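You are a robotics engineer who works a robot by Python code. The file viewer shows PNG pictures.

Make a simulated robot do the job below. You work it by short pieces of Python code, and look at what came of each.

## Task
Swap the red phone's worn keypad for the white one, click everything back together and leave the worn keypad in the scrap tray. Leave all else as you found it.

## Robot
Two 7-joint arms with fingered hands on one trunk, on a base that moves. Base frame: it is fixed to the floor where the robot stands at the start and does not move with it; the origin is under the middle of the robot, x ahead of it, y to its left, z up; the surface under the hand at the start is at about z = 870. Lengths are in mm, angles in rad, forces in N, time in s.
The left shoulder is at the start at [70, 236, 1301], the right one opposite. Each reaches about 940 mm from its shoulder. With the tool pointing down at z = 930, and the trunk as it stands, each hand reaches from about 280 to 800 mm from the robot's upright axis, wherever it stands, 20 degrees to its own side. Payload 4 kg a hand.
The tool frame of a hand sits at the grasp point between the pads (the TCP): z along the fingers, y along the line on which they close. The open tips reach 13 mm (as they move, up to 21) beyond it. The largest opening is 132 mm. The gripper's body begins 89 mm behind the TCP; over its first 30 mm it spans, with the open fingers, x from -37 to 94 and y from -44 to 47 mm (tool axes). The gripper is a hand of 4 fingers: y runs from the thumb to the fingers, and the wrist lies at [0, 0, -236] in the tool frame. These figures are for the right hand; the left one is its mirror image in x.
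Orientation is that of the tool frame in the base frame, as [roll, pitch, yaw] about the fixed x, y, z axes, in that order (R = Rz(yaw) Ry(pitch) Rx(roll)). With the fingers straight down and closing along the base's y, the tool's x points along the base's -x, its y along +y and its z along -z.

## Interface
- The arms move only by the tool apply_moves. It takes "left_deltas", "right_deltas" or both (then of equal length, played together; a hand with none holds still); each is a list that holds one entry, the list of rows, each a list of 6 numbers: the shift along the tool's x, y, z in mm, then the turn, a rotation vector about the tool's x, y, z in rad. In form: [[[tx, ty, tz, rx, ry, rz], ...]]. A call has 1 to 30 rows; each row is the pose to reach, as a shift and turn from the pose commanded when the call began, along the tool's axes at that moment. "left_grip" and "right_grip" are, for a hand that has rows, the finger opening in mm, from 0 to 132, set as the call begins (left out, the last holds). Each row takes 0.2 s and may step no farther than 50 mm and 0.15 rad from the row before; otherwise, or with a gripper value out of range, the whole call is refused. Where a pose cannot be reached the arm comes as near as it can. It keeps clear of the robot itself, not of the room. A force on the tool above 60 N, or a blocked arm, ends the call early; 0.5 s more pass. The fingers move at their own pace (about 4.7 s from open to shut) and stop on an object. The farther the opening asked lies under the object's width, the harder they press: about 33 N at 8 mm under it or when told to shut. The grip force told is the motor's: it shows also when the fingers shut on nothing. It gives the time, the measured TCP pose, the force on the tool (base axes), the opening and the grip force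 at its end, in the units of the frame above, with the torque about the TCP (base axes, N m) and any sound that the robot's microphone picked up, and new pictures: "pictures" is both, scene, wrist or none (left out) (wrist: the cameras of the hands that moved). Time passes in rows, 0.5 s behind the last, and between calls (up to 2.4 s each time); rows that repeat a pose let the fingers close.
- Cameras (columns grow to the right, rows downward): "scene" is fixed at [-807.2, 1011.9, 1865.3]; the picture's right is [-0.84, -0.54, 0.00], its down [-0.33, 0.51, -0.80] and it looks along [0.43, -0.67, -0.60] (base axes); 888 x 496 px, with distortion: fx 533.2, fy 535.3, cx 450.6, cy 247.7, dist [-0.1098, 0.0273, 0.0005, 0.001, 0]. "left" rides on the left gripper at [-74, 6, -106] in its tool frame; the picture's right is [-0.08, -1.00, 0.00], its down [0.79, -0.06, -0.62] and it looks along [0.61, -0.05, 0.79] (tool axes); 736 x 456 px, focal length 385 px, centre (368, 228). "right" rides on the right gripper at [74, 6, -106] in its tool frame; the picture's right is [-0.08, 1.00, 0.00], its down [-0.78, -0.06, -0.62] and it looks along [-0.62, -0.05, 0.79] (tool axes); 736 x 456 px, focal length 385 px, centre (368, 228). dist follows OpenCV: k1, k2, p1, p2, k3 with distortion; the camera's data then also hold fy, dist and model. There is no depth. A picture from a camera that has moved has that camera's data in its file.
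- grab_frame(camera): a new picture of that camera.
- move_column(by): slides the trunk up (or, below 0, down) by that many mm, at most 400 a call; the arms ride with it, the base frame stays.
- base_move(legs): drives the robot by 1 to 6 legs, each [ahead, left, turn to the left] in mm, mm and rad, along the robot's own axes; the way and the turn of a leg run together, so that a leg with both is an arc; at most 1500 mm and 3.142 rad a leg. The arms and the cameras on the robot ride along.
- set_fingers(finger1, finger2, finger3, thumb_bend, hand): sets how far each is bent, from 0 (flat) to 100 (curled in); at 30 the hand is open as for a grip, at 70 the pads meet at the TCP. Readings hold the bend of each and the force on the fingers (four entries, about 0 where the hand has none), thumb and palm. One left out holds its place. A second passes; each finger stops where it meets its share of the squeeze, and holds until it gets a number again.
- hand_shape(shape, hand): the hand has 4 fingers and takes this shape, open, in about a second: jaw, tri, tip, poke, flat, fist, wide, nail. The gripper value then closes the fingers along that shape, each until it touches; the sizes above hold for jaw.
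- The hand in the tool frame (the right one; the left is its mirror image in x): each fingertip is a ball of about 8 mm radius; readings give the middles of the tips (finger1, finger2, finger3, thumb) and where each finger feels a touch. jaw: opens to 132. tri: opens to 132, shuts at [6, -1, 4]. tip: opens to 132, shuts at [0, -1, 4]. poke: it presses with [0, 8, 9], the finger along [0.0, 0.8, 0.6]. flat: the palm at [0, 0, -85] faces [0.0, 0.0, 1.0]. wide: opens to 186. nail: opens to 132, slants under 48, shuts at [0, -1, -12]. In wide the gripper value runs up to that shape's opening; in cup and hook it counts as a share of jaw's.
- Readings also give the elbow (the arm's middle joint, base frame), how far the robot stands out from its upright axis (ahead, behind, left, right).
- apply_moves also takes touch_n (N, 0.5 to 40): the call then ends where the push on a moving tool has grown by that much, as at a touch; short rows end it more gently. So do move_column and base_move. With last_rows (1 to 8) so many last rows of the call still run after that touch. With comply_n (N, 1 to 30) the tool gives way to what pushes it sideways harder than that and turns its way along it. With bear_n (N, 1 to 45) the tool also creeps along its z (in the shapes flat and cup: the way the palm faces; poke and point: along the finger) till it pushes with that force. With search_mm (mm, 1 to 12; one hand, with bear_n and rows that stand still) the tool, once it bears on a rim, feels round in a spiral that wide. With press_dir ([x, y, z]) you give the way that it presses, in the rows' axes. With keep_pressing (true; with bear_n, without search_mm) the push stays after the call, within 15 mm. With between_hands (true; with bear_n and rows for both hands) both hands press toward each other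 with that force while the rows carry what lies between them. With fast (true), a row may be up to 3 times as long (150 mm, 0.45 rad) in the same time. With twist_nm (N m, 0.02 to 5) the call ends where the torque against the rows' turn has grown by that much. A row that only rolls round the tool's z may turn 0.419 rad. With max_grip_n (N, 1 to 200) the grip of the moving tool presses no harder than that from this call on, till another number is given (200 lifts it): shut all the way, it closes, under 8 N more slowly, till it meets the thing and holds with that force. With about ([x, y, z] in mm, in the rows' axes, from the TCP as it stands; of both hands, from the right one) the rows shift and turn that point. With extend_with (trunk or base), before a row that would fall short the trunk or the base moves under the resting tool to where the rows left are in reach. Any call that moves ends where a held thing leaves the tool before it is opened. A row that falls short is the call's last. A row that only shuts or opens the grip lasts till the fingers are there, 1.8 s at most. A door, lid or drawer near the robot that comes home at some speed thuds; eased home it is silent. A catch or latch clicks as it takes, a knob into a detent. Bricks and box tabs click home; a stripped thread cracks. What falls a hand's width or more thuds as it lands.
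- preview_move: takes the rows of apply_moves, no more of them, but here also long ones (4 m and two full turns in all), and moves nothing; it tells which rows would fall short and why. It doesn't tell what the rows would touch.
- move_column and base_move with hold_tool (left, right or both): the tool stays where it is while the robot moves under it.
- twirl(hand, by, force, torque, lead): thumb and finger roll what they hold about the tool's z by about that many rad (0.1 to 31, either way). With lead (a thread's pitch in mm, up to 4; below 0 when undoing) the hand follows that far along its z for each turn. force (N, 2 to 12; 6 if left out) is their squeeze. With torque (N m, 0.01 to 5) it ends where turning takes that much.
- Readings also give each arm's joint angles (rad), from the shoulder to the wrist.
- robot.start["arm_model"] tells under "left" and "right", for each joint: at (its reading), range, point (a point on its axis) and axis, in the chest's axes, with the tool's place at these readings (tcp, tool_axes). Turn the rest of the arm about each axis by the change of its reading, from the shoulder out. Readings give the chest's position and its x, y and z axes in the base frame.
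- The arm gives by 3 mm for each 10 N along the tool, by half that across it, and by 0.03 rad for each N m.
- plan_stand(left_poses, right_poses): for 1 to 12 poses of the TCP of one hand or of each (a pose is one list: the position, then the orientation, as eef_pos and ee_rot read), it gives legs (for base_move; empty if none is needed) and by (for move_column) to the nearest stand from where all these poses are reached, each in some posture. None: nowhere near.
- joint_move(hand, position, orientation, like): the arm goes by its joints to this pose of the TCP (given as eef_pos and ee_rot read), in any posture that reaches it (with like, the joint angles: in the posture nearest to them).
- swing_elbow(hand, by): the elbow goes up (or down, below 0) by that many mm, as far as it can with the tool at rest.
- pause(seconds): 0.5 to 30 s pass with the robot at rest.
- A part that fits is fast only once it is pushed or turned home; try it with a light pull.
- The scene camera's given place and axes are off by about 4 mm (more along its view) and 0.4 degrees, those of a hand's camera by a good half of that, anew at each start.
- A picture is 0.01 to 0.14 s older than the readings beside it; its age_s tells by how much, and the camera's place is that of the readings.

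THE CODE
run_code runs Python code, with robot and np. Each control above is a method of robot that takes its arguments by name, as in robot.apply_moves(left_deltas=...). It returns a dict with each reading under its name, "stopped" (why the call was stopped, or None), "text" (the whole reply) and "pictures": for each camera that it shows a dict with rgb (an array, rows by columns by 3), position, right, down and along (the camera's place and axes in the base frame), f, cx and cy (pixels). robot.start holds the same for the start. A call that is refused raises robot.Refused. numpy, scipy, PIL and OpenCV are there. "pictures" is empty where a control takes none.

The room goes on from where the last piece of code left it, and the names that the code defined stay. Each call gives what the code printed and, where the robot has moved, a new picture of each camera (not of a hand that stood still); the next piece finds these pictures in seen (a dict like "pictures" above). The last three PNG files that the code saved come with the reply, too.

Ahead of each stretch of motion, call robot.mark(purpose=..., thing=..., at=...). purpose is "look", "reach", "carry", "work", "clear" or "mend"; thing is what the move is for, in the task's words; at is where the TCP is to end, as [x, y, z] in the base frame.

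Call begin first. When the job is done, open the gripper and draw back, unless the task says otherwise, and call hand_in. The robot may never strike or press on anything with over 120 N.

Request:
begin()

```text
The code runs in /workdir/runs/start0.
clock: 0.0
left_eef_pos: [537.9, 441.6, 1220.2]
left_ee_rot: [-3.139, -0.001, -3.141]
left_wrist_force: [0.2, 0.3, 0.0]
left_torque: [0.0, 0.01, 0.0]
left_grip_width: 131.6
left_grasp_force: 0.0
left_shape: jaw
left_bend: [30.0, 30.0, 30.0, 30.0]
left_finger forces: [0.1, 0.0, 0.0, 0.0, 0.0, 0.0]
left_fingertips: [[-23.4, 74.0, 5.4], [0.2, 73.6, 5.1], [22.5, 74.4, 5.2], [-0.4, -75.8, 3.7]]
left_joint angles: [-0.461, 2.553, 0.279, 1.496, -1.196, 0.869, -2.656]
left_elbow: [225.4, 420.7, 1551.8]
right_eef_pos: [654.7, -150.4, 1137.7]
right_ee_rot: [-3.141, -0.002, 3.141]
right_wrist_force: [-0.6, -0.2, -0.3]
right_torque: [0.01, -0.03, -0.02]
right_grip_width: 131.9
right_grasp_force: 0.1
right_shape: jaw
right_bend: [30.0, 30.0, 30.0, 30.0]
right_finger forces: [0.0, 0.0, 0.0, 0.0, 0.1, 0.0]
right_fingertips: [[23.7, 73.7, 5.3], [0.1, 74.7, 5.0], [-22.1, 73.8, 4.9], [0.1, -74.9, 4.3]]
right_joint angles: [2.049, 0.194, -2.103, 1.03, -1.461, 0.616, 0.745]
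right_elbow: [386.7, -276.0, 1445.7]
trunk travel left (down, up): [-781.0, 159.0]
robot x, y, heading: [1.3, 3.1, -0.0]
stands out: [710.0, 288.0, 524.0, 359.0]
chest position: [5.3, 1.3, 1301.1]
chest axes: [[1.0, 0.0, -0.004], [0.0, 1.0, -0.001], [0.004, 0.001, 1.0]]
at 0 s; pictures: scene, right, left
```

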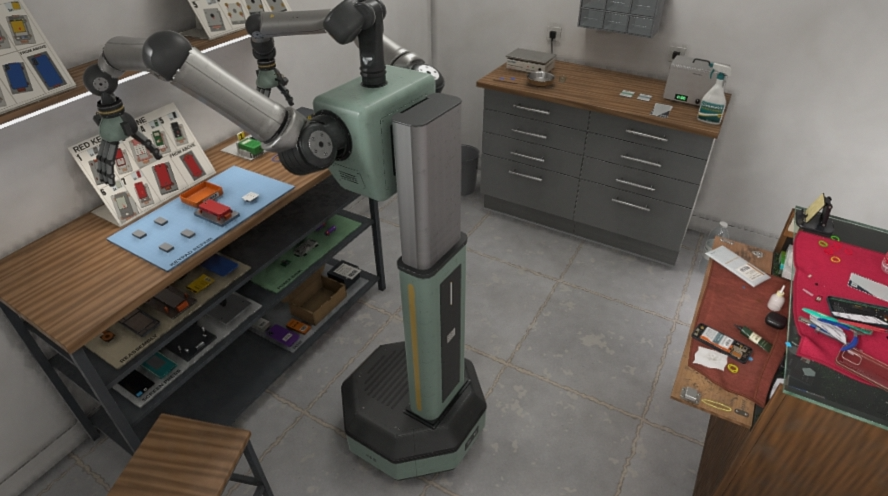

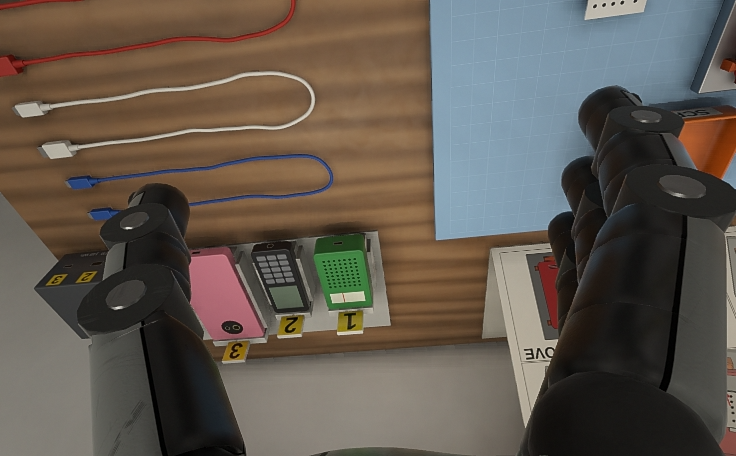

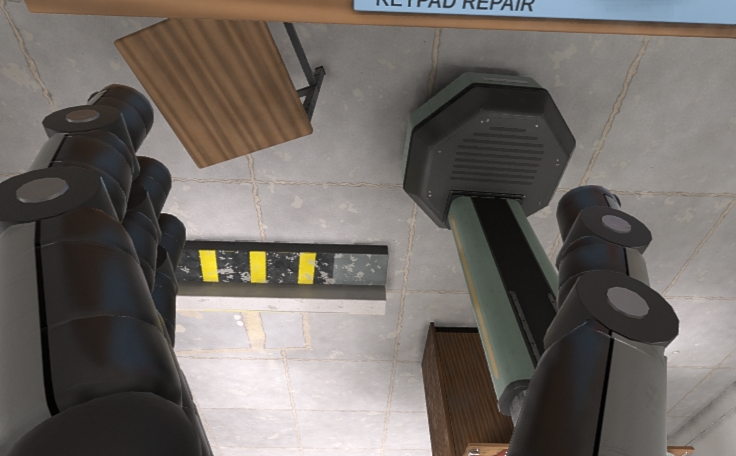

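```python
from PIL import Image
import cv2
st=robot.start
print(st.keys())
for k,v in st['pictures'].items():
    print(k,{a:(b if a!='rgb' else b.shape) for a,b in v.items()})
def crop(p,box,s,name):
    im=Image.fromarray(p['rgb'] if isinstance(p,dict) else p).crop(box)
    im=im.resize((int(im.width*s),int(im.height*s)),Image.LANCZOS); im.save(name)
crop(st['pictures']['scene'],(50,90,310,290),5,'a.png')
crop(st['pictures']['scene'],(160,165,280,245),10,'b.png')
print(st['arm_model'])
```

```text
dict_keys(['stopped', 'text', 'clock', 'left_eef_pos', 'left_ee_rot', 'left_wrist_force', 'left_torque', 'left_grip_width', 'left_grasp_force', 'left_shape', 'left_bend', 'left_finger forces', 'left_fingertips', 'left_joint angles', 'left_elbow', 'right_eef_pos', 'right_ee_rot', 'right_wrist_force', 'right_torque', 'right_grip_width', 'right_grasp_force', 'right_shape', 'right_bend', 'right_finger forces', 'right_fingertips', 'right_joint angles', 'right_elbow', 'trunk travel left (down, up)', 'robot x, y, heading', 'stands out', 'chest position', 'chest axes', 'pictures', 'arm_model'])
scene {'position': array([-807.2, 1011.9, 1865.3]), 'right': array([-0.8433, -0.5374,  0.    ]), 'down': array([-0.325 ,  0.51  , -0.7964]), 'along': array([ 0.428 , -0.6716, -0.6047]), 'f': 533.2, 'cx': 450.6, 'cy': 247.7, 'fy': 535.3, 'dist': array([-0.1098,  0.0273,  0.0005,  0.001 ,  0.    ]), 'model': 'radial', 'age_s': 0.038, 'rgb': (496, 888, 3)}
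right {'position': array([ 582. , -144.3, 1243.2]), 'right': array([ 7.850e-02,  9.969e-01, -8.000e-04]), 'down': array([ 0.7851, -0.0613,  0.6163]), 'along': array([ 0.6144, -0.0491, -0.7875]), 'f': 384.8, 'cx': 368.0, 'cy': 228.0, 'age_s': 0.046, 'rgb': (456, 736, 3)}
left {'position': array([ 611. ,  447. , 1325.4]), 'right': array([ 7.76e-02, -9.97e-01, -5.00e-04]), 'down': array([-0.7843, -0.0614,  0.6172]), 'along': array([-0.6154, -0.0475, -0.7868]), 'f': 384.8, 'cx': 368.0, 'cy': 228.0, 'age_s': 0.045, 'rgb': (456, 736, 3)}
{'left': {'at': [-0.46077, 2.55272, 0.27908, 1.49557, -1.19607, 0.869, -2.65639], 'range': [[-1.15192, 2.96706], [-0.40143, 2.56563], [-2.56563, 2.56563], [0.03491, 2.51327], [-1.46608, 1.46608], [-2.00713, 2.00713], [-3.00197, 3.00197]], 'point': [[64.8, 160.9, 0.7], [64.8, 234.2, 0.8], [103.0, 292.0, 78.6], [221.4, 419.6, 251.2], [498.3, 385.3, 210.8], [526.6, 438.4, 160.4], [527.0, 438.5, 105.4]], 'axis': [[0.0, -1.0, -0.001], [0.8975, 0.0005, -0.4411], [-0.3668, -0.5546, -0.7469], [0.0117, 0.8, -0.5998], [-0.2958, -0.5703, -0.7664], [-0.8846, 0.4663, -0.0056], [-0.0068, -0.0011, 1.0]], 'slides': [False, False, False, False, False, False, False], 'tcp': [528.2, 438.6, -75.9], 'tool_axes': [[-1.0, -0.0002, -0.0068], [-0.0002, 1.0, 0.0011], [0.0068, 0.0011, -1.0]]}, 'right': {'at': [2.04954, 0.19286, -2.10242, 1.03027, -1.46032, 0.6168, 0.74438], 'range': [[-1.15192, 2.96706], [-0.40143, 2.56563], [-2.56563, 2.56563], [0.03491, 2.51327], [-1.46608, 1.46608], [-2.00713, 2.00713], [-3.00197, 3.00197]], 'point': [[64.8, -163.6, 0.4], [64.8, -236.8, 0.3], [155.4, -256.9, 47.8], [378.7, -277.0, 146.8], [613.0, -120.3, 141.5], [644.2, -153.6, 77.6], [644.6, -153.5, 22.6]], 'axis': [[0.0, -1.0, -0.001], [0.4641, 0.0009, -0.8858], [0.8693, -0.1922, 0.4553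], [-0.314, 0.4968, 0.8091], [0.549, -0.6003, 0.5816], [0.7353, 0.6777, 0.0055], [0.0067, 0.0009, -1.0]], 'slides': [False, False, False, False, False, False, False], 'tcp': [645.8, -153.4, -158.7], 'tool_axes': [[-1.0, -0.0003, -0.0067], [-0.0003, 1.0, 0.0009], [0.0067, 0.0009, -1.0]]}}
at 0 s; pictures: a.png, b.png
```

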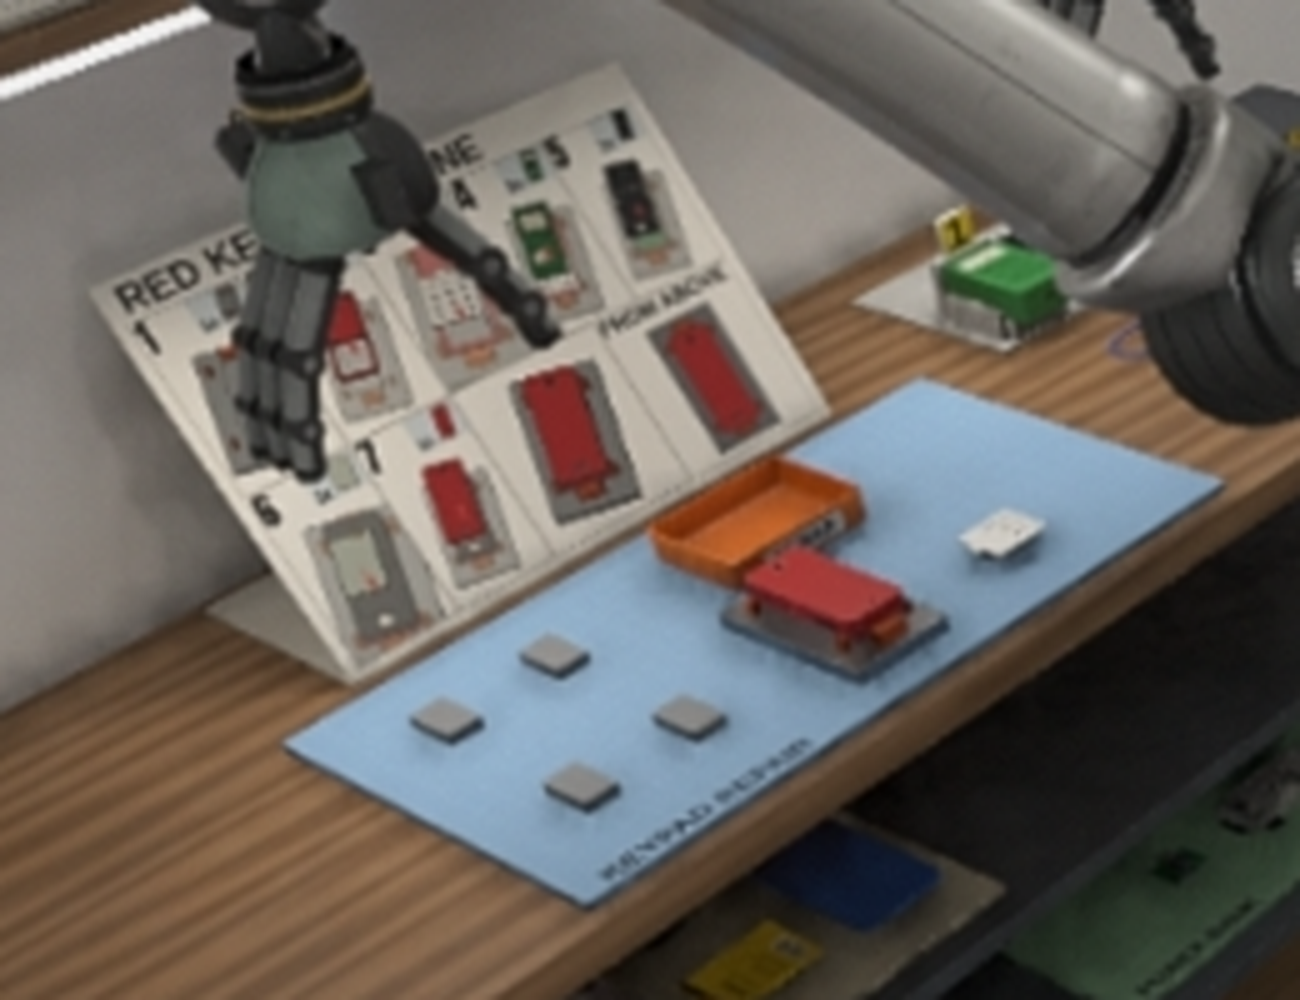

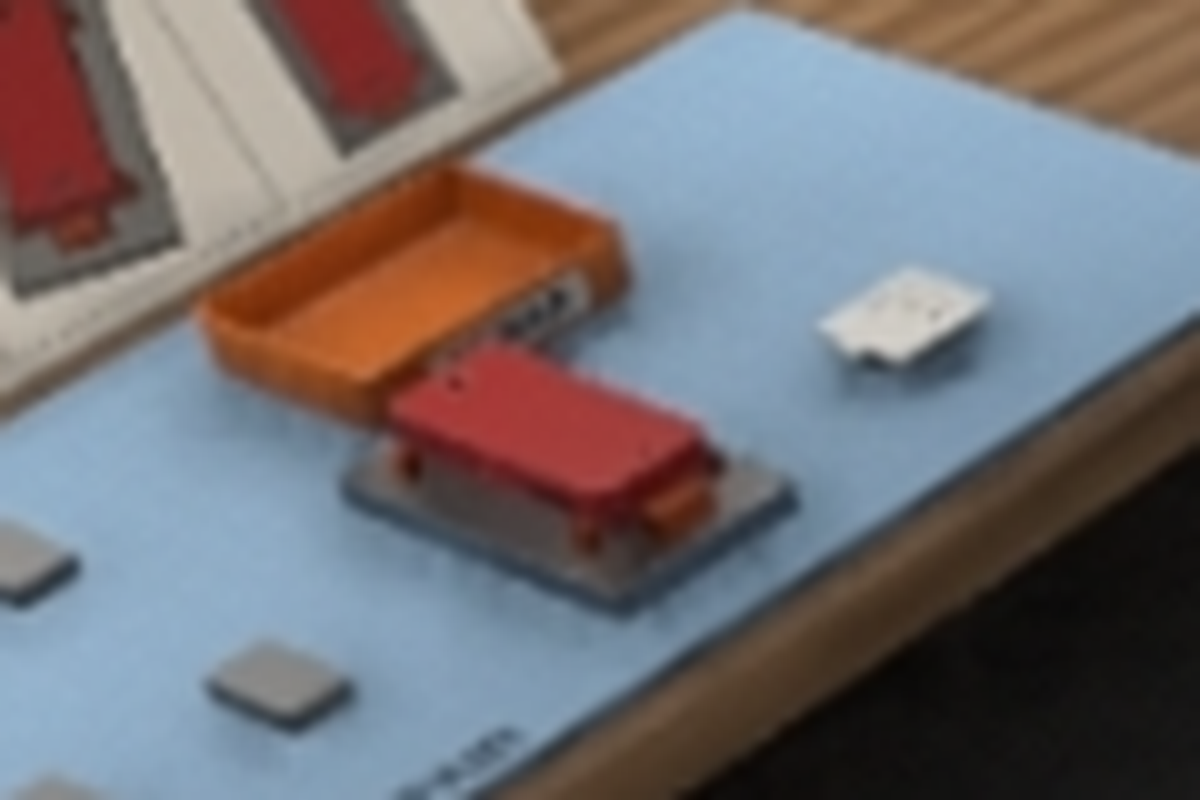

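```python
from scipy.spatial.transform import Rotation as Rot
from scipy.optimize import least_squares
np.set_printoptions(precision=2,suppress=True,linewidth=160)
def ray(p,u,v):
    if 'dist' in p and p['dist'] is not None:
        K=np.array([[p['f'],0,p['cx']],[0,p.get('fy',p['f']),p['cy']],[0,0,1]])
        x,y=cv2.undistortPoints(np.array([[[u,v]]],float),K,np.array(p['dist'],float))[0,0]
    else:
        x=(u-p['cx'])/p['f']; y=(v-p['cy'])/p['f']
    d=np.array(p['along'])+x*np.array(p['right'])+y*np.array(p['down'])
    return np.array(p['position'],float),d/np.linalg.norm(d)
def bp(p,u,v,z):
    o,d=ray(p,u,v); return o+d*(z-o[2])/d[2]
def proj(p,X):
    X=np.atleast_2d(np.array(X,float))-p['position']
    c=np.stack([X@p['right'],X@p['down'],X@p['along']],1)
    x=c[:,0]/c[:,2];y=c[:,1]/c[:,2]
    if 'dist' in p and p['dist'] is not None:
        k1,k2,p1,p2,k3=p['dist'];r2=x*x+y*y;f=1+k1*r2+k2*r2*r2+k3*r2**3
        x,y=x*f+2*p1*x*y+p2*(r2+2*x*x),y*f+p1*(r2+2*y*y)+2*p2*x*y
    return np.stack([p['cx']+p['f']*x,p['cy']+p.get('fy',p['f'])*y],1)
def tri(obs):
    A=np.zeros((3,3));b=np.zeros(3);R=[]
    for p,u,v in obs:
        o,d=ray(p,u,v);M=np.eye(3)-np.outer(d,d);A+=M;b+=M@o;R.append((o,M))
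    X=np.linalg.solve(A,b)
    return X,[round(float(np.linalg.norm(M@(X-o))),2) for o,M in R]
def grab(cam,n=6):
    ims=[]
    for i in range(n):
        r=robot.grab_frame(camera=cam); p=r['pictures'][cam]; ims.append(p['rgb'].astype(float))
    p=dict(p); p['rgb']=np.clip(np.mean(ims,0)+.5,0,255).astype(np.uint8); p['clock']=r.get('clock')
    return p
S0=grab('scene',8); R0=grab('right',4)
print(S0['clock'],R0['clock'])
def a2(u,v): return 50+u/5,90+v/5
def b2(u,v): return 160+u/10,165+v/10
for n,(u,v) in dict(m1=(285,745),m2=(585,905),m3=(1222,485),m4=(920,380)).items(): print(n,bp(S0,*a2(u,v),872))
for n,(u,v) in dict(r1=(447,716),r2=(554,651),r3=(582,783),r4=(689,713),kp=(1003,530)).items(): print(n,bp(S0,*a2(u,v),885))
for n,(u,v) in dict(c1=(350,680),c2=(830,412)).items(): print(n,bp(S0,*a2(u,v),870))
for n,(u,v) in dict(p1=(385,405),p2=(505,340),p3=(712,432),p4=(590,500)).items(): print(n,bp(S0,*b2(u,v),905))
print(tri([(S0,*a2(920,380)),(R0,436,239)]))
print(tri([(S0,*b2(915,266)),(R0,585,20)]))
print(tri([(S0,*b2(818,326)),(R0,645,12)]))
crop(S0,(50,90,310,290),5,'a.png')
crop(R0,(536,0,736,150),6,'b.png')
```

```text
None None
m1 [879.66 478.72 872.  ]
m2 [553.17 463.87 872.  ]
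m3 [577.02 -92.69 872.  ]
m4 [906.94 -79.8  872.  ]
r1 [791.29 406.02 885.  ]
r2 [796.57 320.72 885.  ]
r3 [645.33 399.36 885.  ]
r4 [651.24 314.06 885.  ]
kp [649.14  49.87 885.  ]
c1 [916.39 410.38 870.  ]
c2 [931.    -9.69 870.  ]
p1 [728.8  208.43 905.  ]
p2 [727.5  158.87 905.  ]
p3 [615.18 158.01 905.  ]
p4 [617.17 207.61 905.  ]
(array([902.75, -81.05, 869.92]), [4.55, 4.55])
(array([658.95,  31.28, 889.12]), [3.83, 3.83])
(array([656.54,  78.01, 889.43]), [3.53, 3.53])
at 0 s; pictures: a.png, b.png
```

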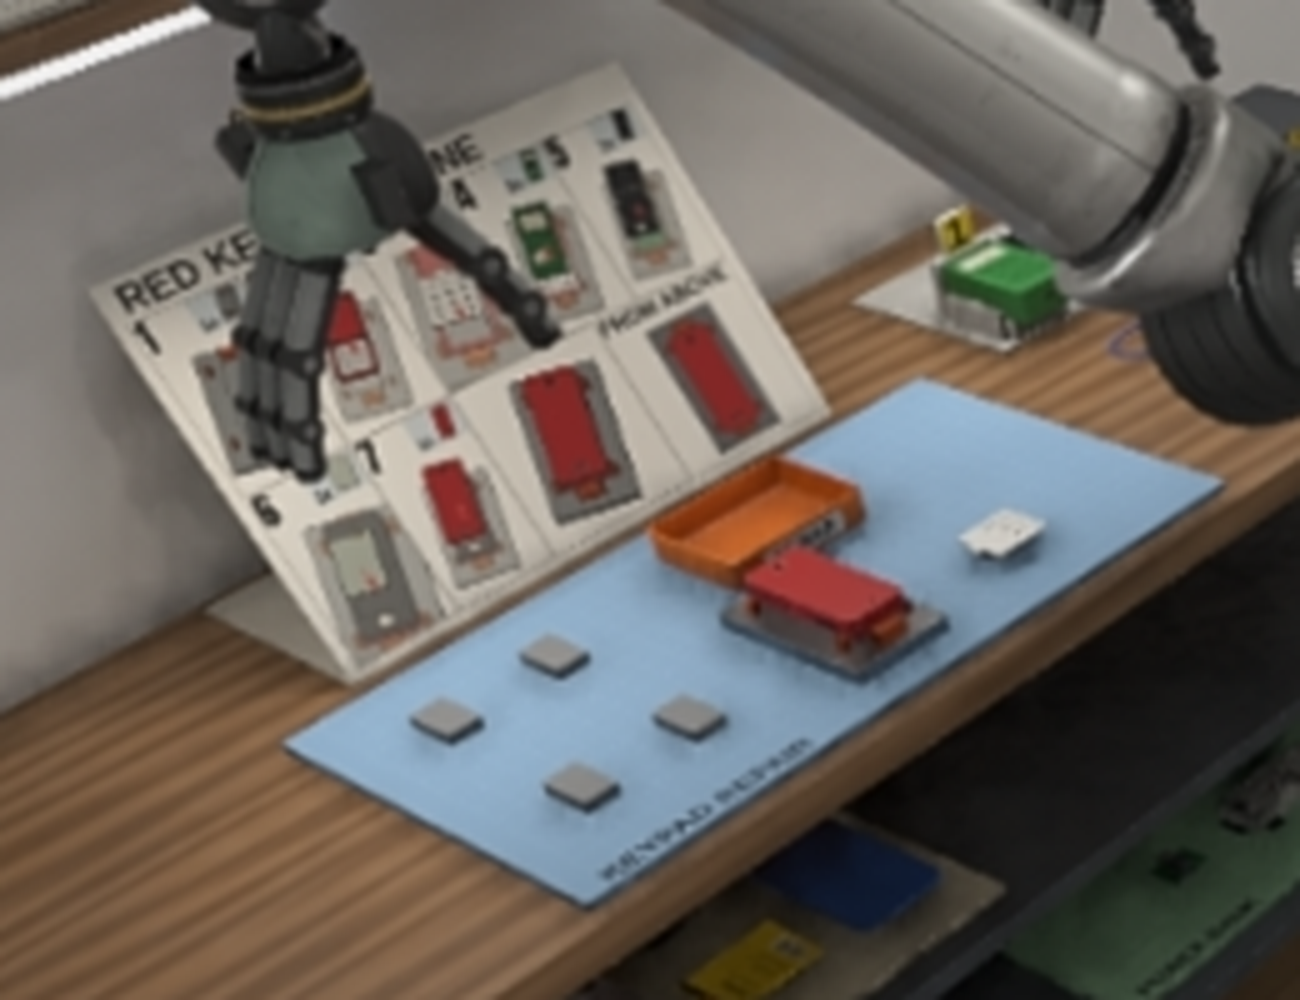

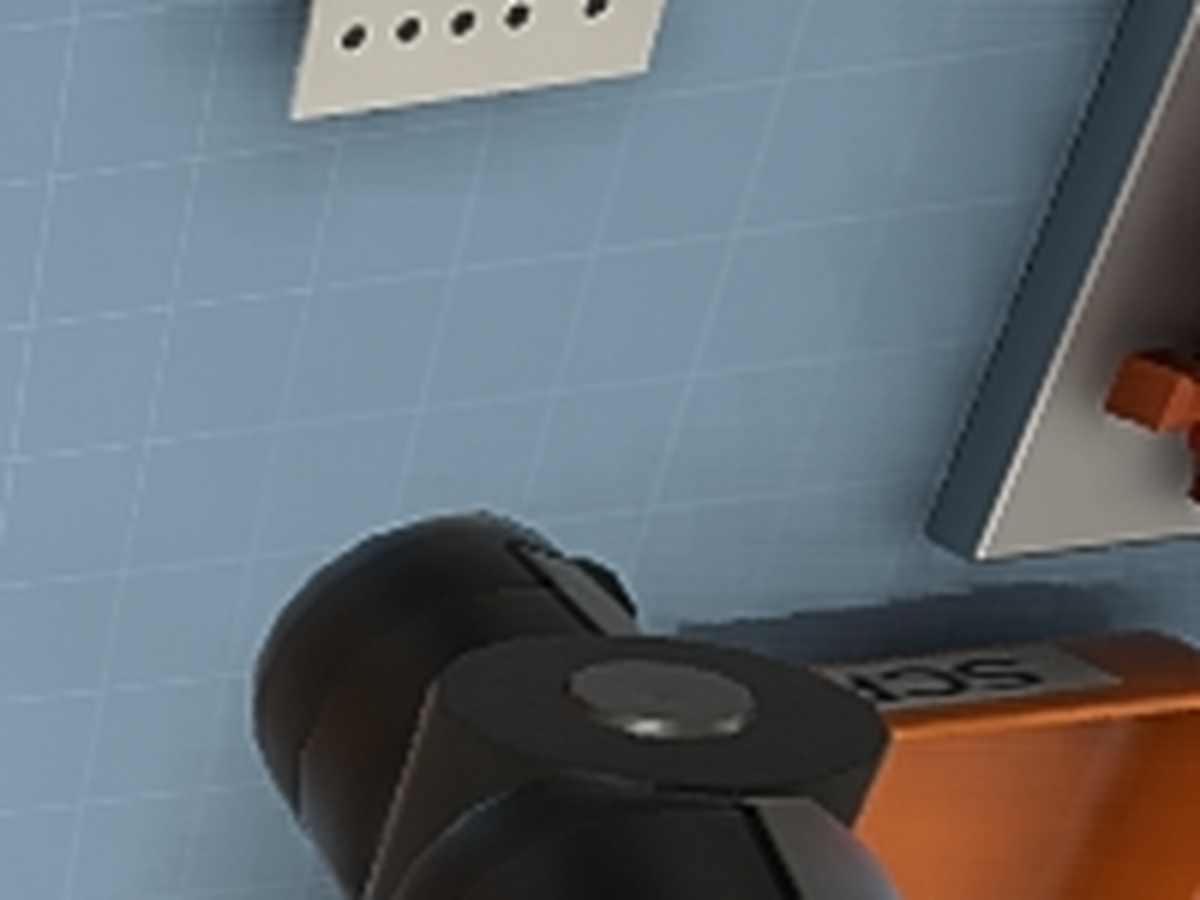

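```python
c1=bp(S0,*a2(350,680),871);c2=bp(S0,*a2(830,412),871)
e=(c2-c1)/np.linalg.norm(c2-c1); n=np.array([-e[1],e[0],0])
def f(q):
    up=n*q[0]+np.array([0,0,q[1]])
    return np.r_[proj(S0,c1+up)[0]-a2(90,290),proj(S0,c2+up)[0]-a2(615,65)]
s=least_squares(f,[100,250]);print(s.x,s.fun,n)
up=n*s.x[0]+np.array([0,0,s.x[1]]); CARD=(c1+up,c2+up,c2,c1); print(CARD)
def unwarp(p,o,ex,ey,W,H,s):
    uu,vv=np.meshgrid(np.arange(int(W*s))/s,np.arange(int(H*s))/s)
    X=o+uu[...,None]*ex+vv[...,None]*ey
    q=proj(p,X.reshape(-1,3)).reshape(*uu.shape,2).astype(np.float32)
    return cv2.remap(p['rgb'],q[...,0],q[...,1],cv2.INTER_CUBIC)
Image.fromarray(unwarp(S0,CARD[0],e,-up/np.linalg.norm(up),425,np.linalg.norm(up),3)).save('a.png')
for z in (1250,1300,1350,1400): print(z,bp(S0,0,125,z),bp(S0,250,37,z))
L0=st['pictures']['left']
print('stool',tri([(S0,250,432),(L0,312,131)]),tri([(S0,162,415),(L0,265,20)]))
P=[[795,406,895,np.pi,0,0],[670,185,905,np.pi,0,0],[640,55,890,np.pi,0,np.pi/2],[640,55,890,np.pi,0,-np.pi/2],[800,130,900,np.pi,0,0]]
print(robot.plan_stand(left_poses=P))
```

```text
[152.01 257.69] [-0.58  0.22  0.48 -0.11] [1.   0.03 0.  ]
(array([1066.58,  416.27, 1128.69]), array([1081.18,   -3.38, 1128.69]), array([929.25,  -8.66, 871.  ]), array([914.66, 410.98, 871.  ]))
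1250 [1138.15  549.62 1250.  ] [1144.01 -458.91 1250.  ]
1300 [ 980.07  587.19 1300.  ] [ 985.45 -339.39 1300.  ]
1350 [ 821.99  624.75 1350.  ] [ 826.89 -219.87 1350.  ]
1400 [ 663.91  662.32 1400.  ] [ 668.33 -100.35 1400.  ]
stool (array([213.4 , 556.27, 448.49]), [4.35, 4.35]) (array([460.46, 664.46, 478.69]), [28.07, 28.07])
{'stopped': None, 'text': 'legs: [[225.0, 0.0, 0.0]]\nby: -100.0', 'legs': [[225.0, 0.0, 0.0]], 'by': -100.0, 'pictures': {}}
at 0 s; pictures: scene, a.png
```

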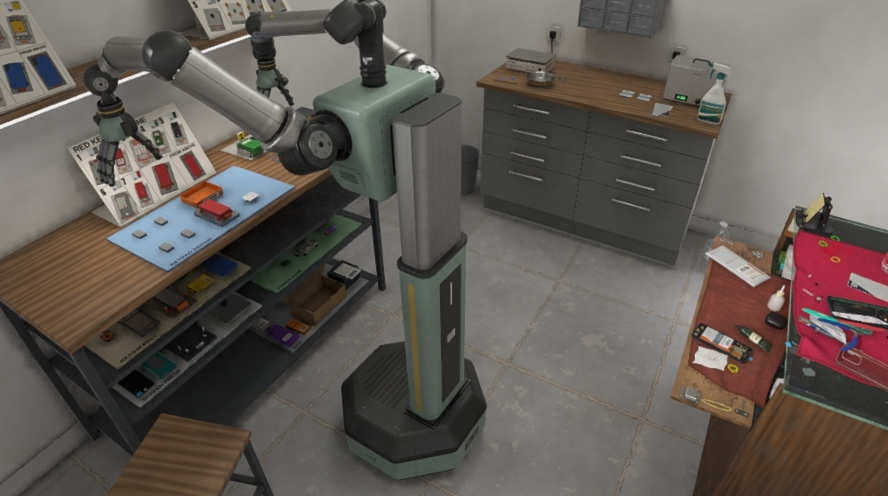

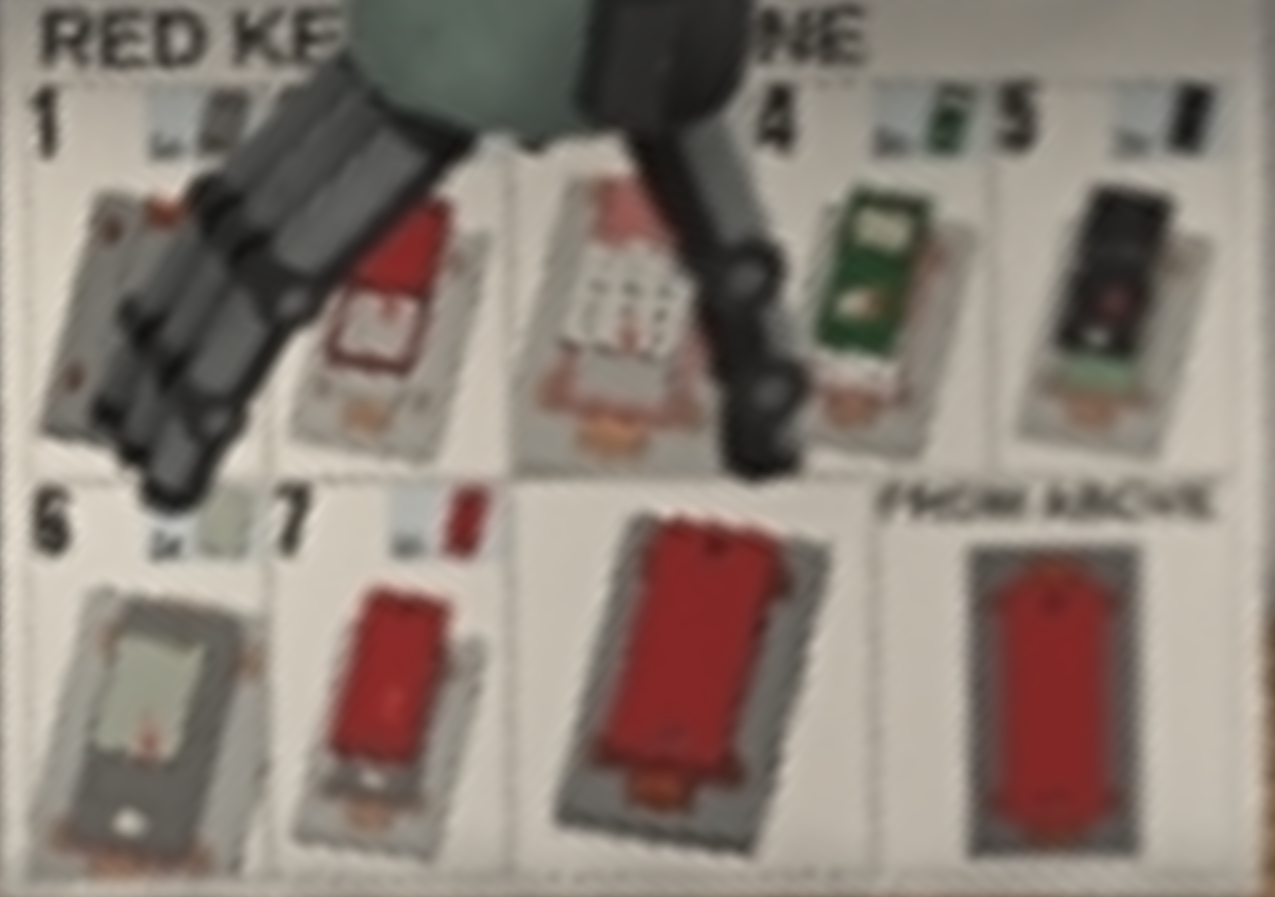

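```python
AM=st['arm_model']
def fk(h,q,chest):
    m=AM[h];R=np.eye(3);t=np.zeros(3);pts=[]
    for i in range(7):
        a=np.array(m['axis'][i]);a/=np.linalg.norm(a);p=np.array(m['point'][i])
        pts.append(R@p+t+chest)
        Ri=Rot.from_rotvec(a*(q[i]-m['at'][i])).as_matrix()
        t=t+R@(p-Ri@p);R=R@Ri
    return R@np.array(m['tcp'])+t+chest,R@np.array(m['tool_axes']).T,pts
def RR(yaw,pitch=0,roll=np.pi): return Rot.from_euler('xyz',[roll,pitch,yaw]).as_matrix()
def ik(h,p,R,chest,q0):
    rg=np.array(AM[h]['range']);mid=rg.mean(1);hw=(rg[:,1]-rg[:,0])/2
    def f(q):
        P,Q,_=fk(h,q,chest)
        return np.r_[P-p,300*Rot.from_matrix(Q@R.T).as_rotvec(),1.0*((q-mid)/hw)**4]
    s=least_squares(f,np.clip(q0,rg[:,0]+1e-3,rg[:,1]-1e-3),bounds=(rg[:,0],rg[:,1]),max_nfev=80)
    return s.x,np.linalg.norm(s.fun[:6]),np.min(hw-abs(s.x-mid))
q0=np.array(st['left_joint angles']);q0[6]+=np.pi
for ch in ([155,1,1301],[205,1,1301],[205,1,1201],[205,-50,1251],[205,50,1251],[205,1,1381]):
    print(ch)
    for P_ in P:
        best=None
        for qq in (q0,np.array([1,1,0,1.2,-1,.8,0]),np.array([1.5,.5,-1.5,1.2,-1,.8,0])):
            q,er,mg=ik('left',np.array(P_[:3]),RR(P_[5]),np.array(ch,float),qq)
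            if best is None or (er-mg)<(best[1]-best[2]): best=(q,er,mg)
        q,er,mg=best
        print('  ',P_[:3],round(P_[5],2),q,round(er,1),round(mg,2),fk('left',q,np.array(ch,float))[2][3])
```

```text
[155, 1, 1301]
   [795, 406, 895] 0 [ 1.6   0.61 -2.08  0.9  -1.19  0.32  0.34] 0.0 0.28 [ 520.79  411.12 1295.24]
   [670, 185, 905] 0 [ 1.72  0.57 -2.07  1.74 -1.14  0.06  1.15] 0.0 0.33 [ 525.84  398.97 1334.99]
   [640, 55, 890] 1.57 [ 1.6   0.29 -1.93  1.68 -1.22 -0.01  2.95] 0.0 0.05 [ 560.92  307.45 1301.96]
   [640, 55, 890] -1.57 [ 1.69  0.26 -2.06  1.7  -1.1   0.06 -0.14] 0.0 0.36 [ 561.96  296.6  1328.91]
   [800, 130, 900] 0 [ 1.63  0.18 -2.09  1.   -1.16  0.32  0.88] 0.0 0.31 [ 566.72  269.77 1307.51]
[205, 1, 1301]
   [795, 406, 895] 0 [ 1.64  0.79 -2.05  1.23 -1.18  0.19  0.46] 0.0 0.29 [ 533.8   462.94 1307.13]
   [670, 185, 905] 0 [ 1.74  0.63 -2.08  1.93 -1.14 -0.01  1.26] 0.0 0.32 [ 564.33  418.54 1336.8 ]
   [640, 55, 890] 1.57 [ 1.38  0.37 -1.65  1.82 -1.47 -0.2   3.  ] 3.9 0.0 [ 598.06  332.56 1235.84]
   [640, 55, 890] -1.57 [ 1.7   0.28 -2.06  1.88 -1.1  -0.01 -0.  ] 0.0 0.37 [ 610.15  304.28 1332.97]
   [800, 130, 900] 0 [ 1.67  0.3  -2.07  1.32 -1.14  0.21  1.04] 0.0 0.33 [ 609.23  312.38 1322.12]
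[205, 1, 1201]
   [795, 406, 895] 0 [ 1.93  0.79 -2.22  1.33 -1.25  0.34  0.52] 0.0 0.21 [ 521.84  463.85 1277.81]
   [670, 185, 905] 0 [ 2.03  0.63 -2.13  2.03 -1.16  0.21  1.34] 0.0 0.3 [ 541.61  418.72 1320.2 ]
   [640, 55, 890] 1.57 [ 1.64  0.4  -1.67  1.88 -1.47  0.08  3.  ] 24.8 0.0 [ 601.21  341.37 1223.66]
   [640, 55, 890] -1.57 [ 1.98  0.29 -2.06  2.   -1.08  0.21  0.09] 0.0 0.38 [ 587.84  308.51 1324.49]
   [800, 130, 900] 0 [ 1.92  0.3  -2.15  1.43 -1.15  0.39  1.11] 0.0 0.32 [ 594.34  313.73 1302.22]
[205, -50, 1251]
   [795, 406, 895] 0 [ 1.77  0.84 -2.14  1.18 -1.23  0.28  0.36] 0.0 0.23 [ 520.04  424.4  1287.43]
   [670, 185, 905] 0 [ 1.9   0.77 -2.13  2.   -1.18  0.08  1.18] 0.0 0.28 [ 528.43  406.97 1322.99]
   [640, 55, 890] 1.57 [ 1.52  0.53 -1.67  1.97 -1.47 -0.08  3.  ] 4.5 0.0 [ 585.33  331.54 1233.99]
   [640, 55, 890] -1.57 [ 1.84  0.43 -2.08  2.02 -1.11  0.06 -0.03] 0.0 0.36 [ 588.3   304.62 1326.86]
   [800, 130, 900] 0 [ 1.8   0.42 -2.12  1.42 -1.15  0.28  1.  ] 0.0 0.31 [ 592.54  301.44 1312.4 ]
[205, 50, 1251]
   [795, 406, 895] 0 [ 1.8   0.74 -2.13  1.37 -1.2   0.24  0.63] 0.0 0.26 [ 540.05  499.72 1297.63]
   [670, 185, 905] 0 [ 1.88  0.5  -2.1   1.96 -1.13  0.12  1.42] 0.0 0.34 [ 577.05  426.49 1335.07]
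   [640, 55, 890] 1.57 [ 1.5   0.25 -1.65  1.73 -1.47 -0.05  3.  ] 23.6 0.0 [ 612.95  340.28 1225.56]
   [640, 55, 890] -1.57 [ 1.84  0.15 -2.05  1.86 -1.08  0.14  0.11] 0.0 0.39 [ 608.66  307.32 1330.65]
   [800, 130, 900] 0 [ 1.79  0.19 -2.11  1.33 -1.14  0.33  1.15] 0.0 0.33 [ 610.97  323.65 1312.03]
[205, 1, 1381]
   [795, 406, 895] 0 [ 1.41  0.74 -1.91  1.07 -1.12  0.11  0.37] 0.0 0.35 [ 540.86  447.75 1327.56]
   [670, 185, 905] 0 [ 1.49  0.62 -2.    1.79 -1.12 -0.16  1.14] 0.0 0.35 [ 566.62  414.49 1345.15]
   [640, 55, 890] 1.57 [ 1.36  0.32 -1.88  1.7  -1.22 -0.24  2.94] 0.0 0.06 [ 599.77  315.53 1302.71]
   [640, 55, 890] -1.57 [ 1.47  0.28 -2.03  1.73 -1.1  -0.17 -0.14] 0.0 0.36 [ 608.39  303.11 1333.55]
   [800, 130, 900] 0 [ 1.46  0.27 -1.99  1.15 -1.12  0.08  0.92] 0.0 0.35 [ 608.72  301.31 1333.32]
at 0 s; pictures: none, as the robot has not moved
```

```python
LAST=dict(st)
def upd(r):
    global LAST
    for k,v in r.items():
        if k not in('pictures',): LAST[k]=v
    return r
def pose(h): return np.array(LAST[h+'_eef_pos'],float),Rot.from_euler('xyz',LAST[h+'_ee_rot']).as_matrix()
def show(r,h='left',full=False):
    if full: print(r['text']);return
    ks=['clock','stopped']+[h+'_'+k for k in('eef_pos','ee_rot','wrist_force','torque','grip_width','grasp_force','finger forces','fingertips')]
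    print('; '.join(f"{k.replace(h+'_','')}={r.get(k)}" for k in ks))
    ex={k:v for k,v in r.items() if k not in st}
    if ex: print('   extra',ex)
    for l in r['text'].split('\n'):
        if l.split(':')[0] not in st and l.split(':')[0] not in ex: print('   >',l)
def rows_from(p0,R0,poses):
    return [[*map(float,R0.T@(np.array(p)-p0)),*map(float,Rot.from_matrix(R0.T@R).as_rotvec())] for p,R in poses]
robot.mark(purpose='reach',thing='red phone',at=[708,442,1220])
r=upd(robot.base_move(legs=[[170,0,0]],hold_tool='right'));show(r,full=True)
p0,R0_=pose('left')
e0=np.array(LAST['left_ee_rot']);y0=e0[2] if e0[2]<0 else e0[2]-2*np.pi
p1=np.array([775,195,1110.]);N=28
def ease(N,a=0.2):
    t=(np.arange(N)+.5)/N;v=np.minimum(1,np.minimum(t,1-t)/a+0.15);s=np.cumsum(v);return s/s[-1]
ps=[(p0+(p1-p0)*s,RR(y0*(1-s),-0.47*s*s)) for s in ease(N,.12)]
rows=rows_from(p0,R0_,ps)
print(robot.preview_move(left_deltas=[rows])['text'])
```

```text
clock: 4.0
left_eef_pos: [701.7, 440.4, 1219.4]
left_ee_rot: [-3.139, -0.001, 3.141]
left_wrist_force: [0.1, -0.1, 0.2]
left_torque: [0.04, 0.0, 0.0]
left_grip_width: 131.6
left_grasp_force: 0.0
left_shape: jaw
left_bend: [30.0, 30.0, 30.0, 30.0]
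left_finger forces: [0.1, 0.0, 0.0, 0.0, 0.0, 0.0]
left_fingertips: [[-23.4, 74.0, 5.4], [0.2, 73.6, 5.1], [22.5, 74.4, 5.2], [-0.4, -75.8, 3.7]]
left_joint angles: [-0.463, 2.553, 0.278, 1.492, -1.196, 0.873, -2.658]
left_elbow: [393.8, 418.9, 1549.2]
right_eef_pos: [647.4, -152.7, 1138.0]
right_ee_rot: [-3.141, -0.002, 3.139]
right_wrist_force: [1.1, 0.7, -1.1]
right_torque: [0.02, 0.01, -0.01]
right_grip_width: 131.9
right_grasp_force: 0.1
right_shape: jaw
right_bend: [30.0, 30.0, 30.0, 30.0]
right_finger forces: [0.1, 0.1, 0.1, 0.0, 0.0, 0.0]
right_fingertips: [[23.7, 73.7, 5.3], [0.1, 74.7, 5.0], [-22.1, 73.8, 4.9], [0.1, -74.9, 4.3]]
right_joint angles: [2.131, 0.581, -1.826, 1.923, -1.473, 0.454, 1.304]
right_elbow: [496.0, -406.4, 1459.2]
trunk travel left (down, up): [-780.0, 160.0]
robot x, y, heading: [164.4, 0.8, -0.007]
stands out: [637.0, 288.0, 524.0, 472.0]
chest position: [166.7, 0.6, 1300.4]
chest axes: [[1.0, -0.0015, -0.0031], [0.0015, 1.0, -0.0007], [0.0031, 0.0007, 1.0]]
every row is in reach
left fingertips at the last pose, as now bent (base frame): [[755.0, 120.0, 1096.0], [776.0, 120.0, 1106.0], [796.0, 120.0, 1117.0], [775.0, 270.0, 1108.0]]
at 4 s; pictures: scene, right, left
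```

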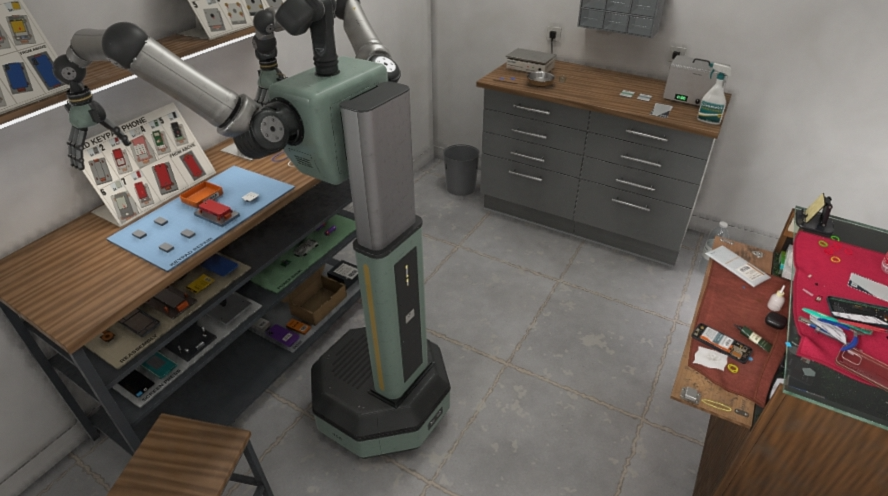

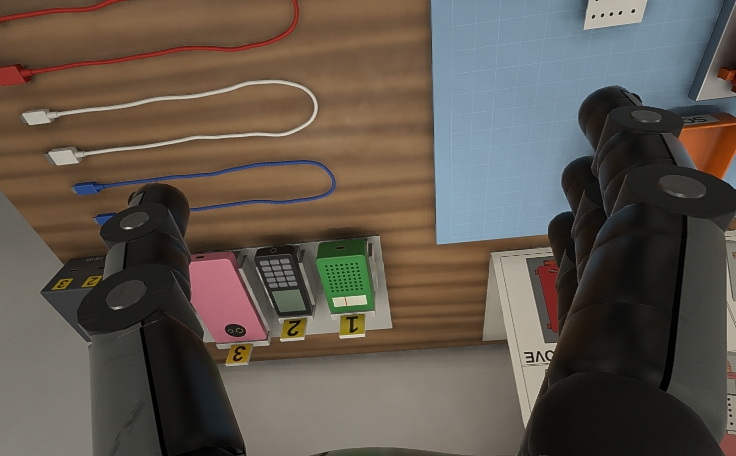

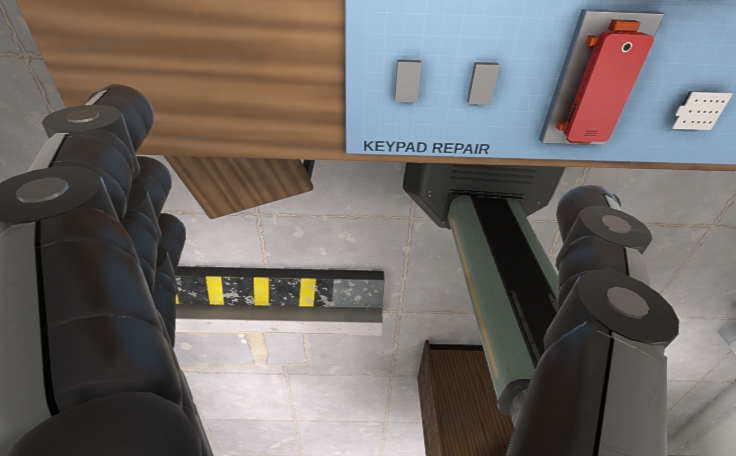

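```python
L1=grab('left');R1=grab('right');S1=grab('scene',10)
crop(L1,(520,0,736,160),6,'a.png')
Image.fromarray(unwarp(S1,CARD[0],e,-up/np.linalg.norm(up),425,np.linalg.norm(up),3)).save('b.png')
crop(L1,(380,40,520,120),8,'c.png')
```

```text
at 4 s; pictures: a.png, b.png, c.png
```

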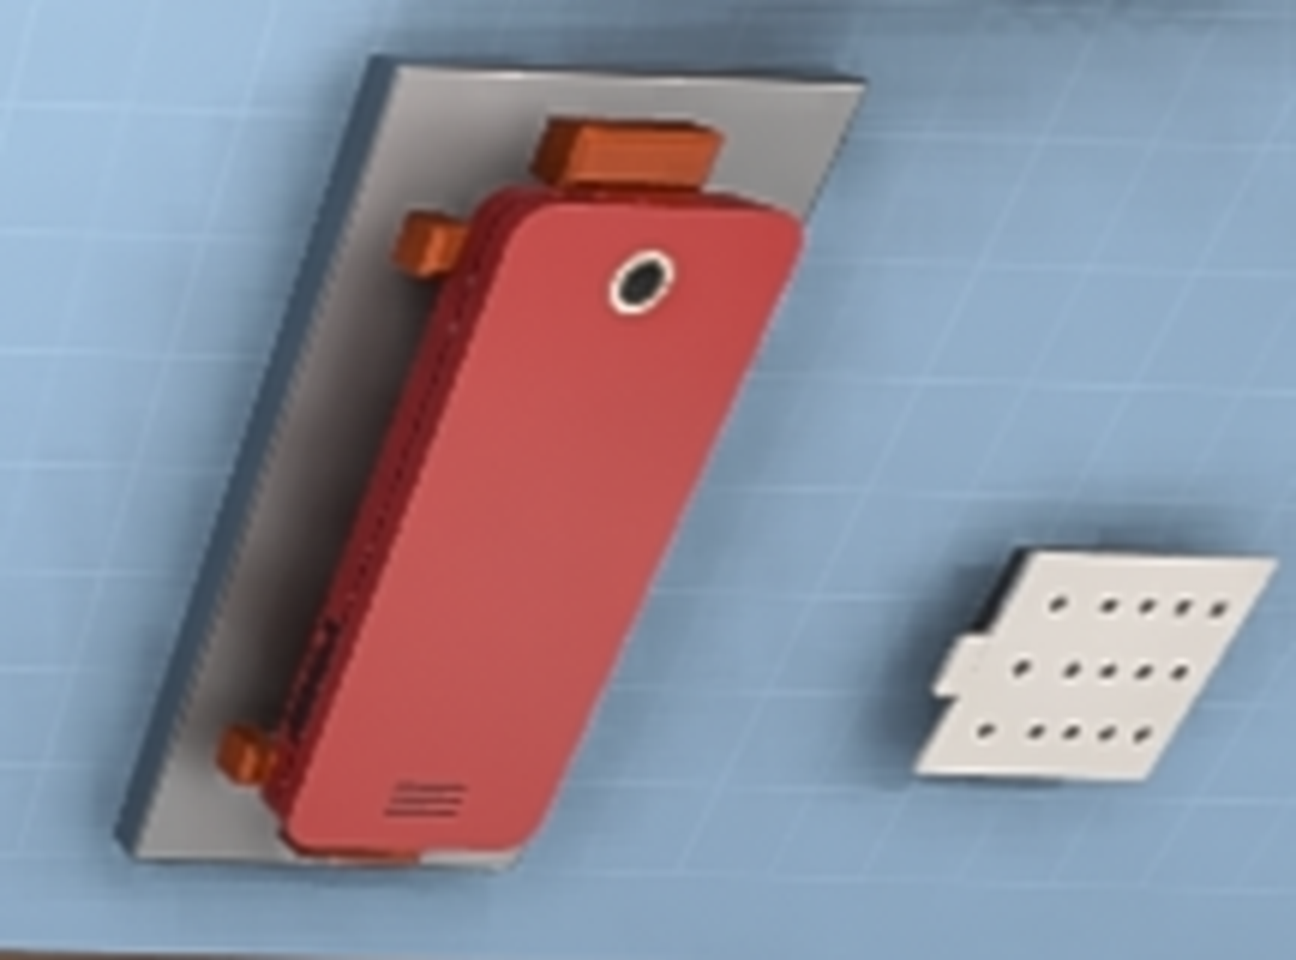

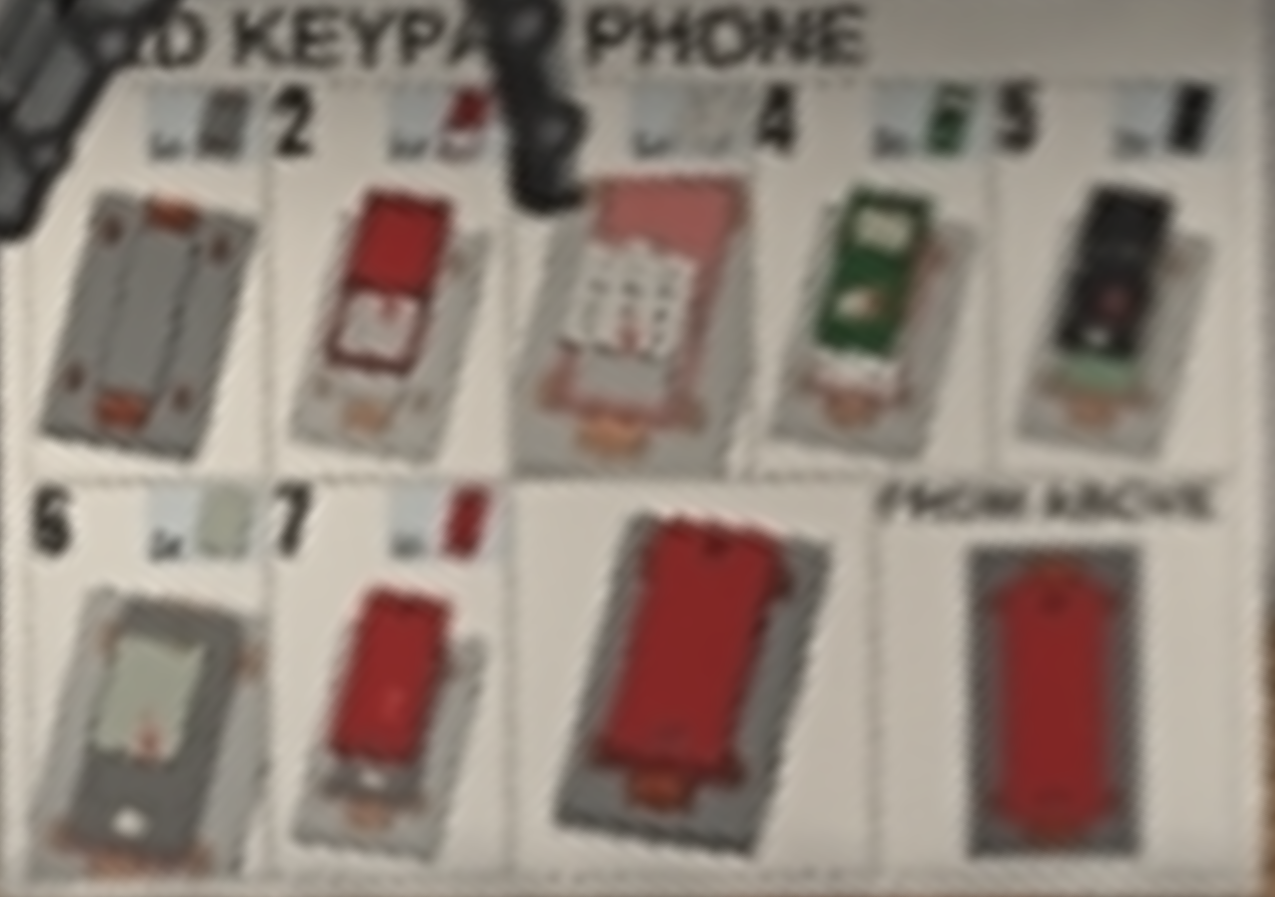

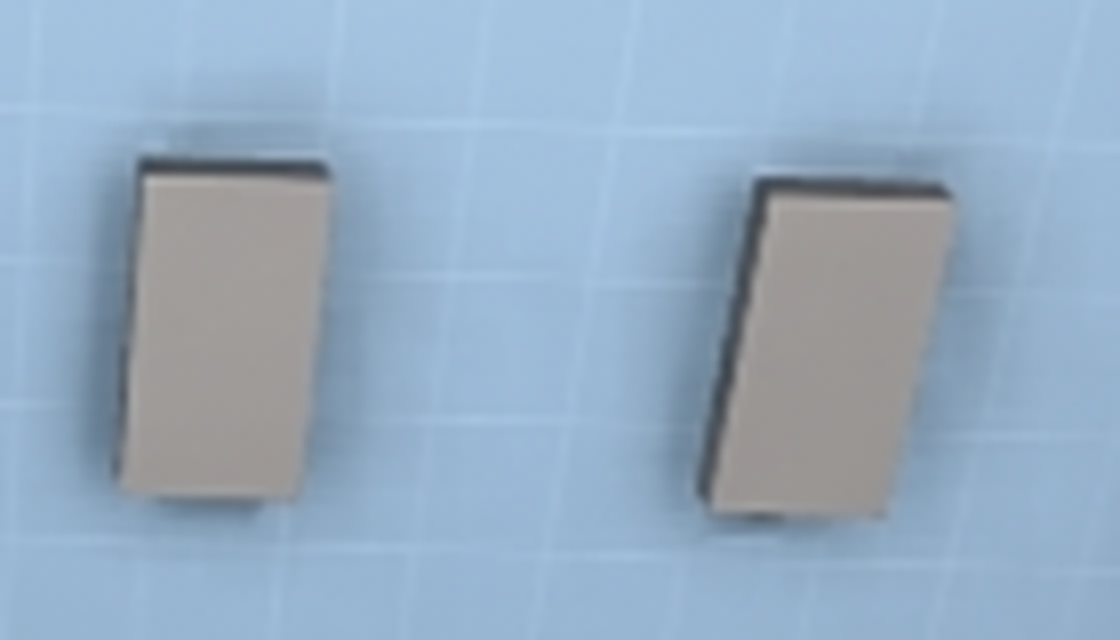

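```python
robot.mark(purpose='look',thing='guide card of the red phone',at=p1.tolist())
r=upd(robot.apply_moves(left_deltas=[rows]));show(r)
print(r['left_joint angles'],r['left_elbow'])
L2=grab('left')
Image.fromarray(unwarp(L2,CARD[0]-10*e,e,-up/np.linalg.norm(up),445,np.linalg.norm(up),3.5)).save('a.png')
```

```text
clock=10.6; stopped=None; eef_pos=[773.0, 194.2, 1112.0]; ee_rot=[3.141, -0.466, 0.001]; wrist_force=[-0.2, -0.4, -0.5]; torque=[0.0, 0.0, -0.02]; grip_width=131.6; grasp_force=0.1; finger forces=[0.0, 0.0, 0.1, 0.0, 0.0, 0.1]; fingertips=[[-23.4, 74.0, 5.4], [0.2, 73.6, 5.1], [22.5, 74.4, 5.2], [-0.4, -75.8, 3.7]]
   extra {"left joints allow a turn about the tool's z of": [4.189, -1.745]}
[-0.972, 2.473, 1.073, 1.946, -1.147, -0.054, 1.244] [478.3, 428.0, 1452.0]
at 11 s; pictures: scene, left, a.png
```

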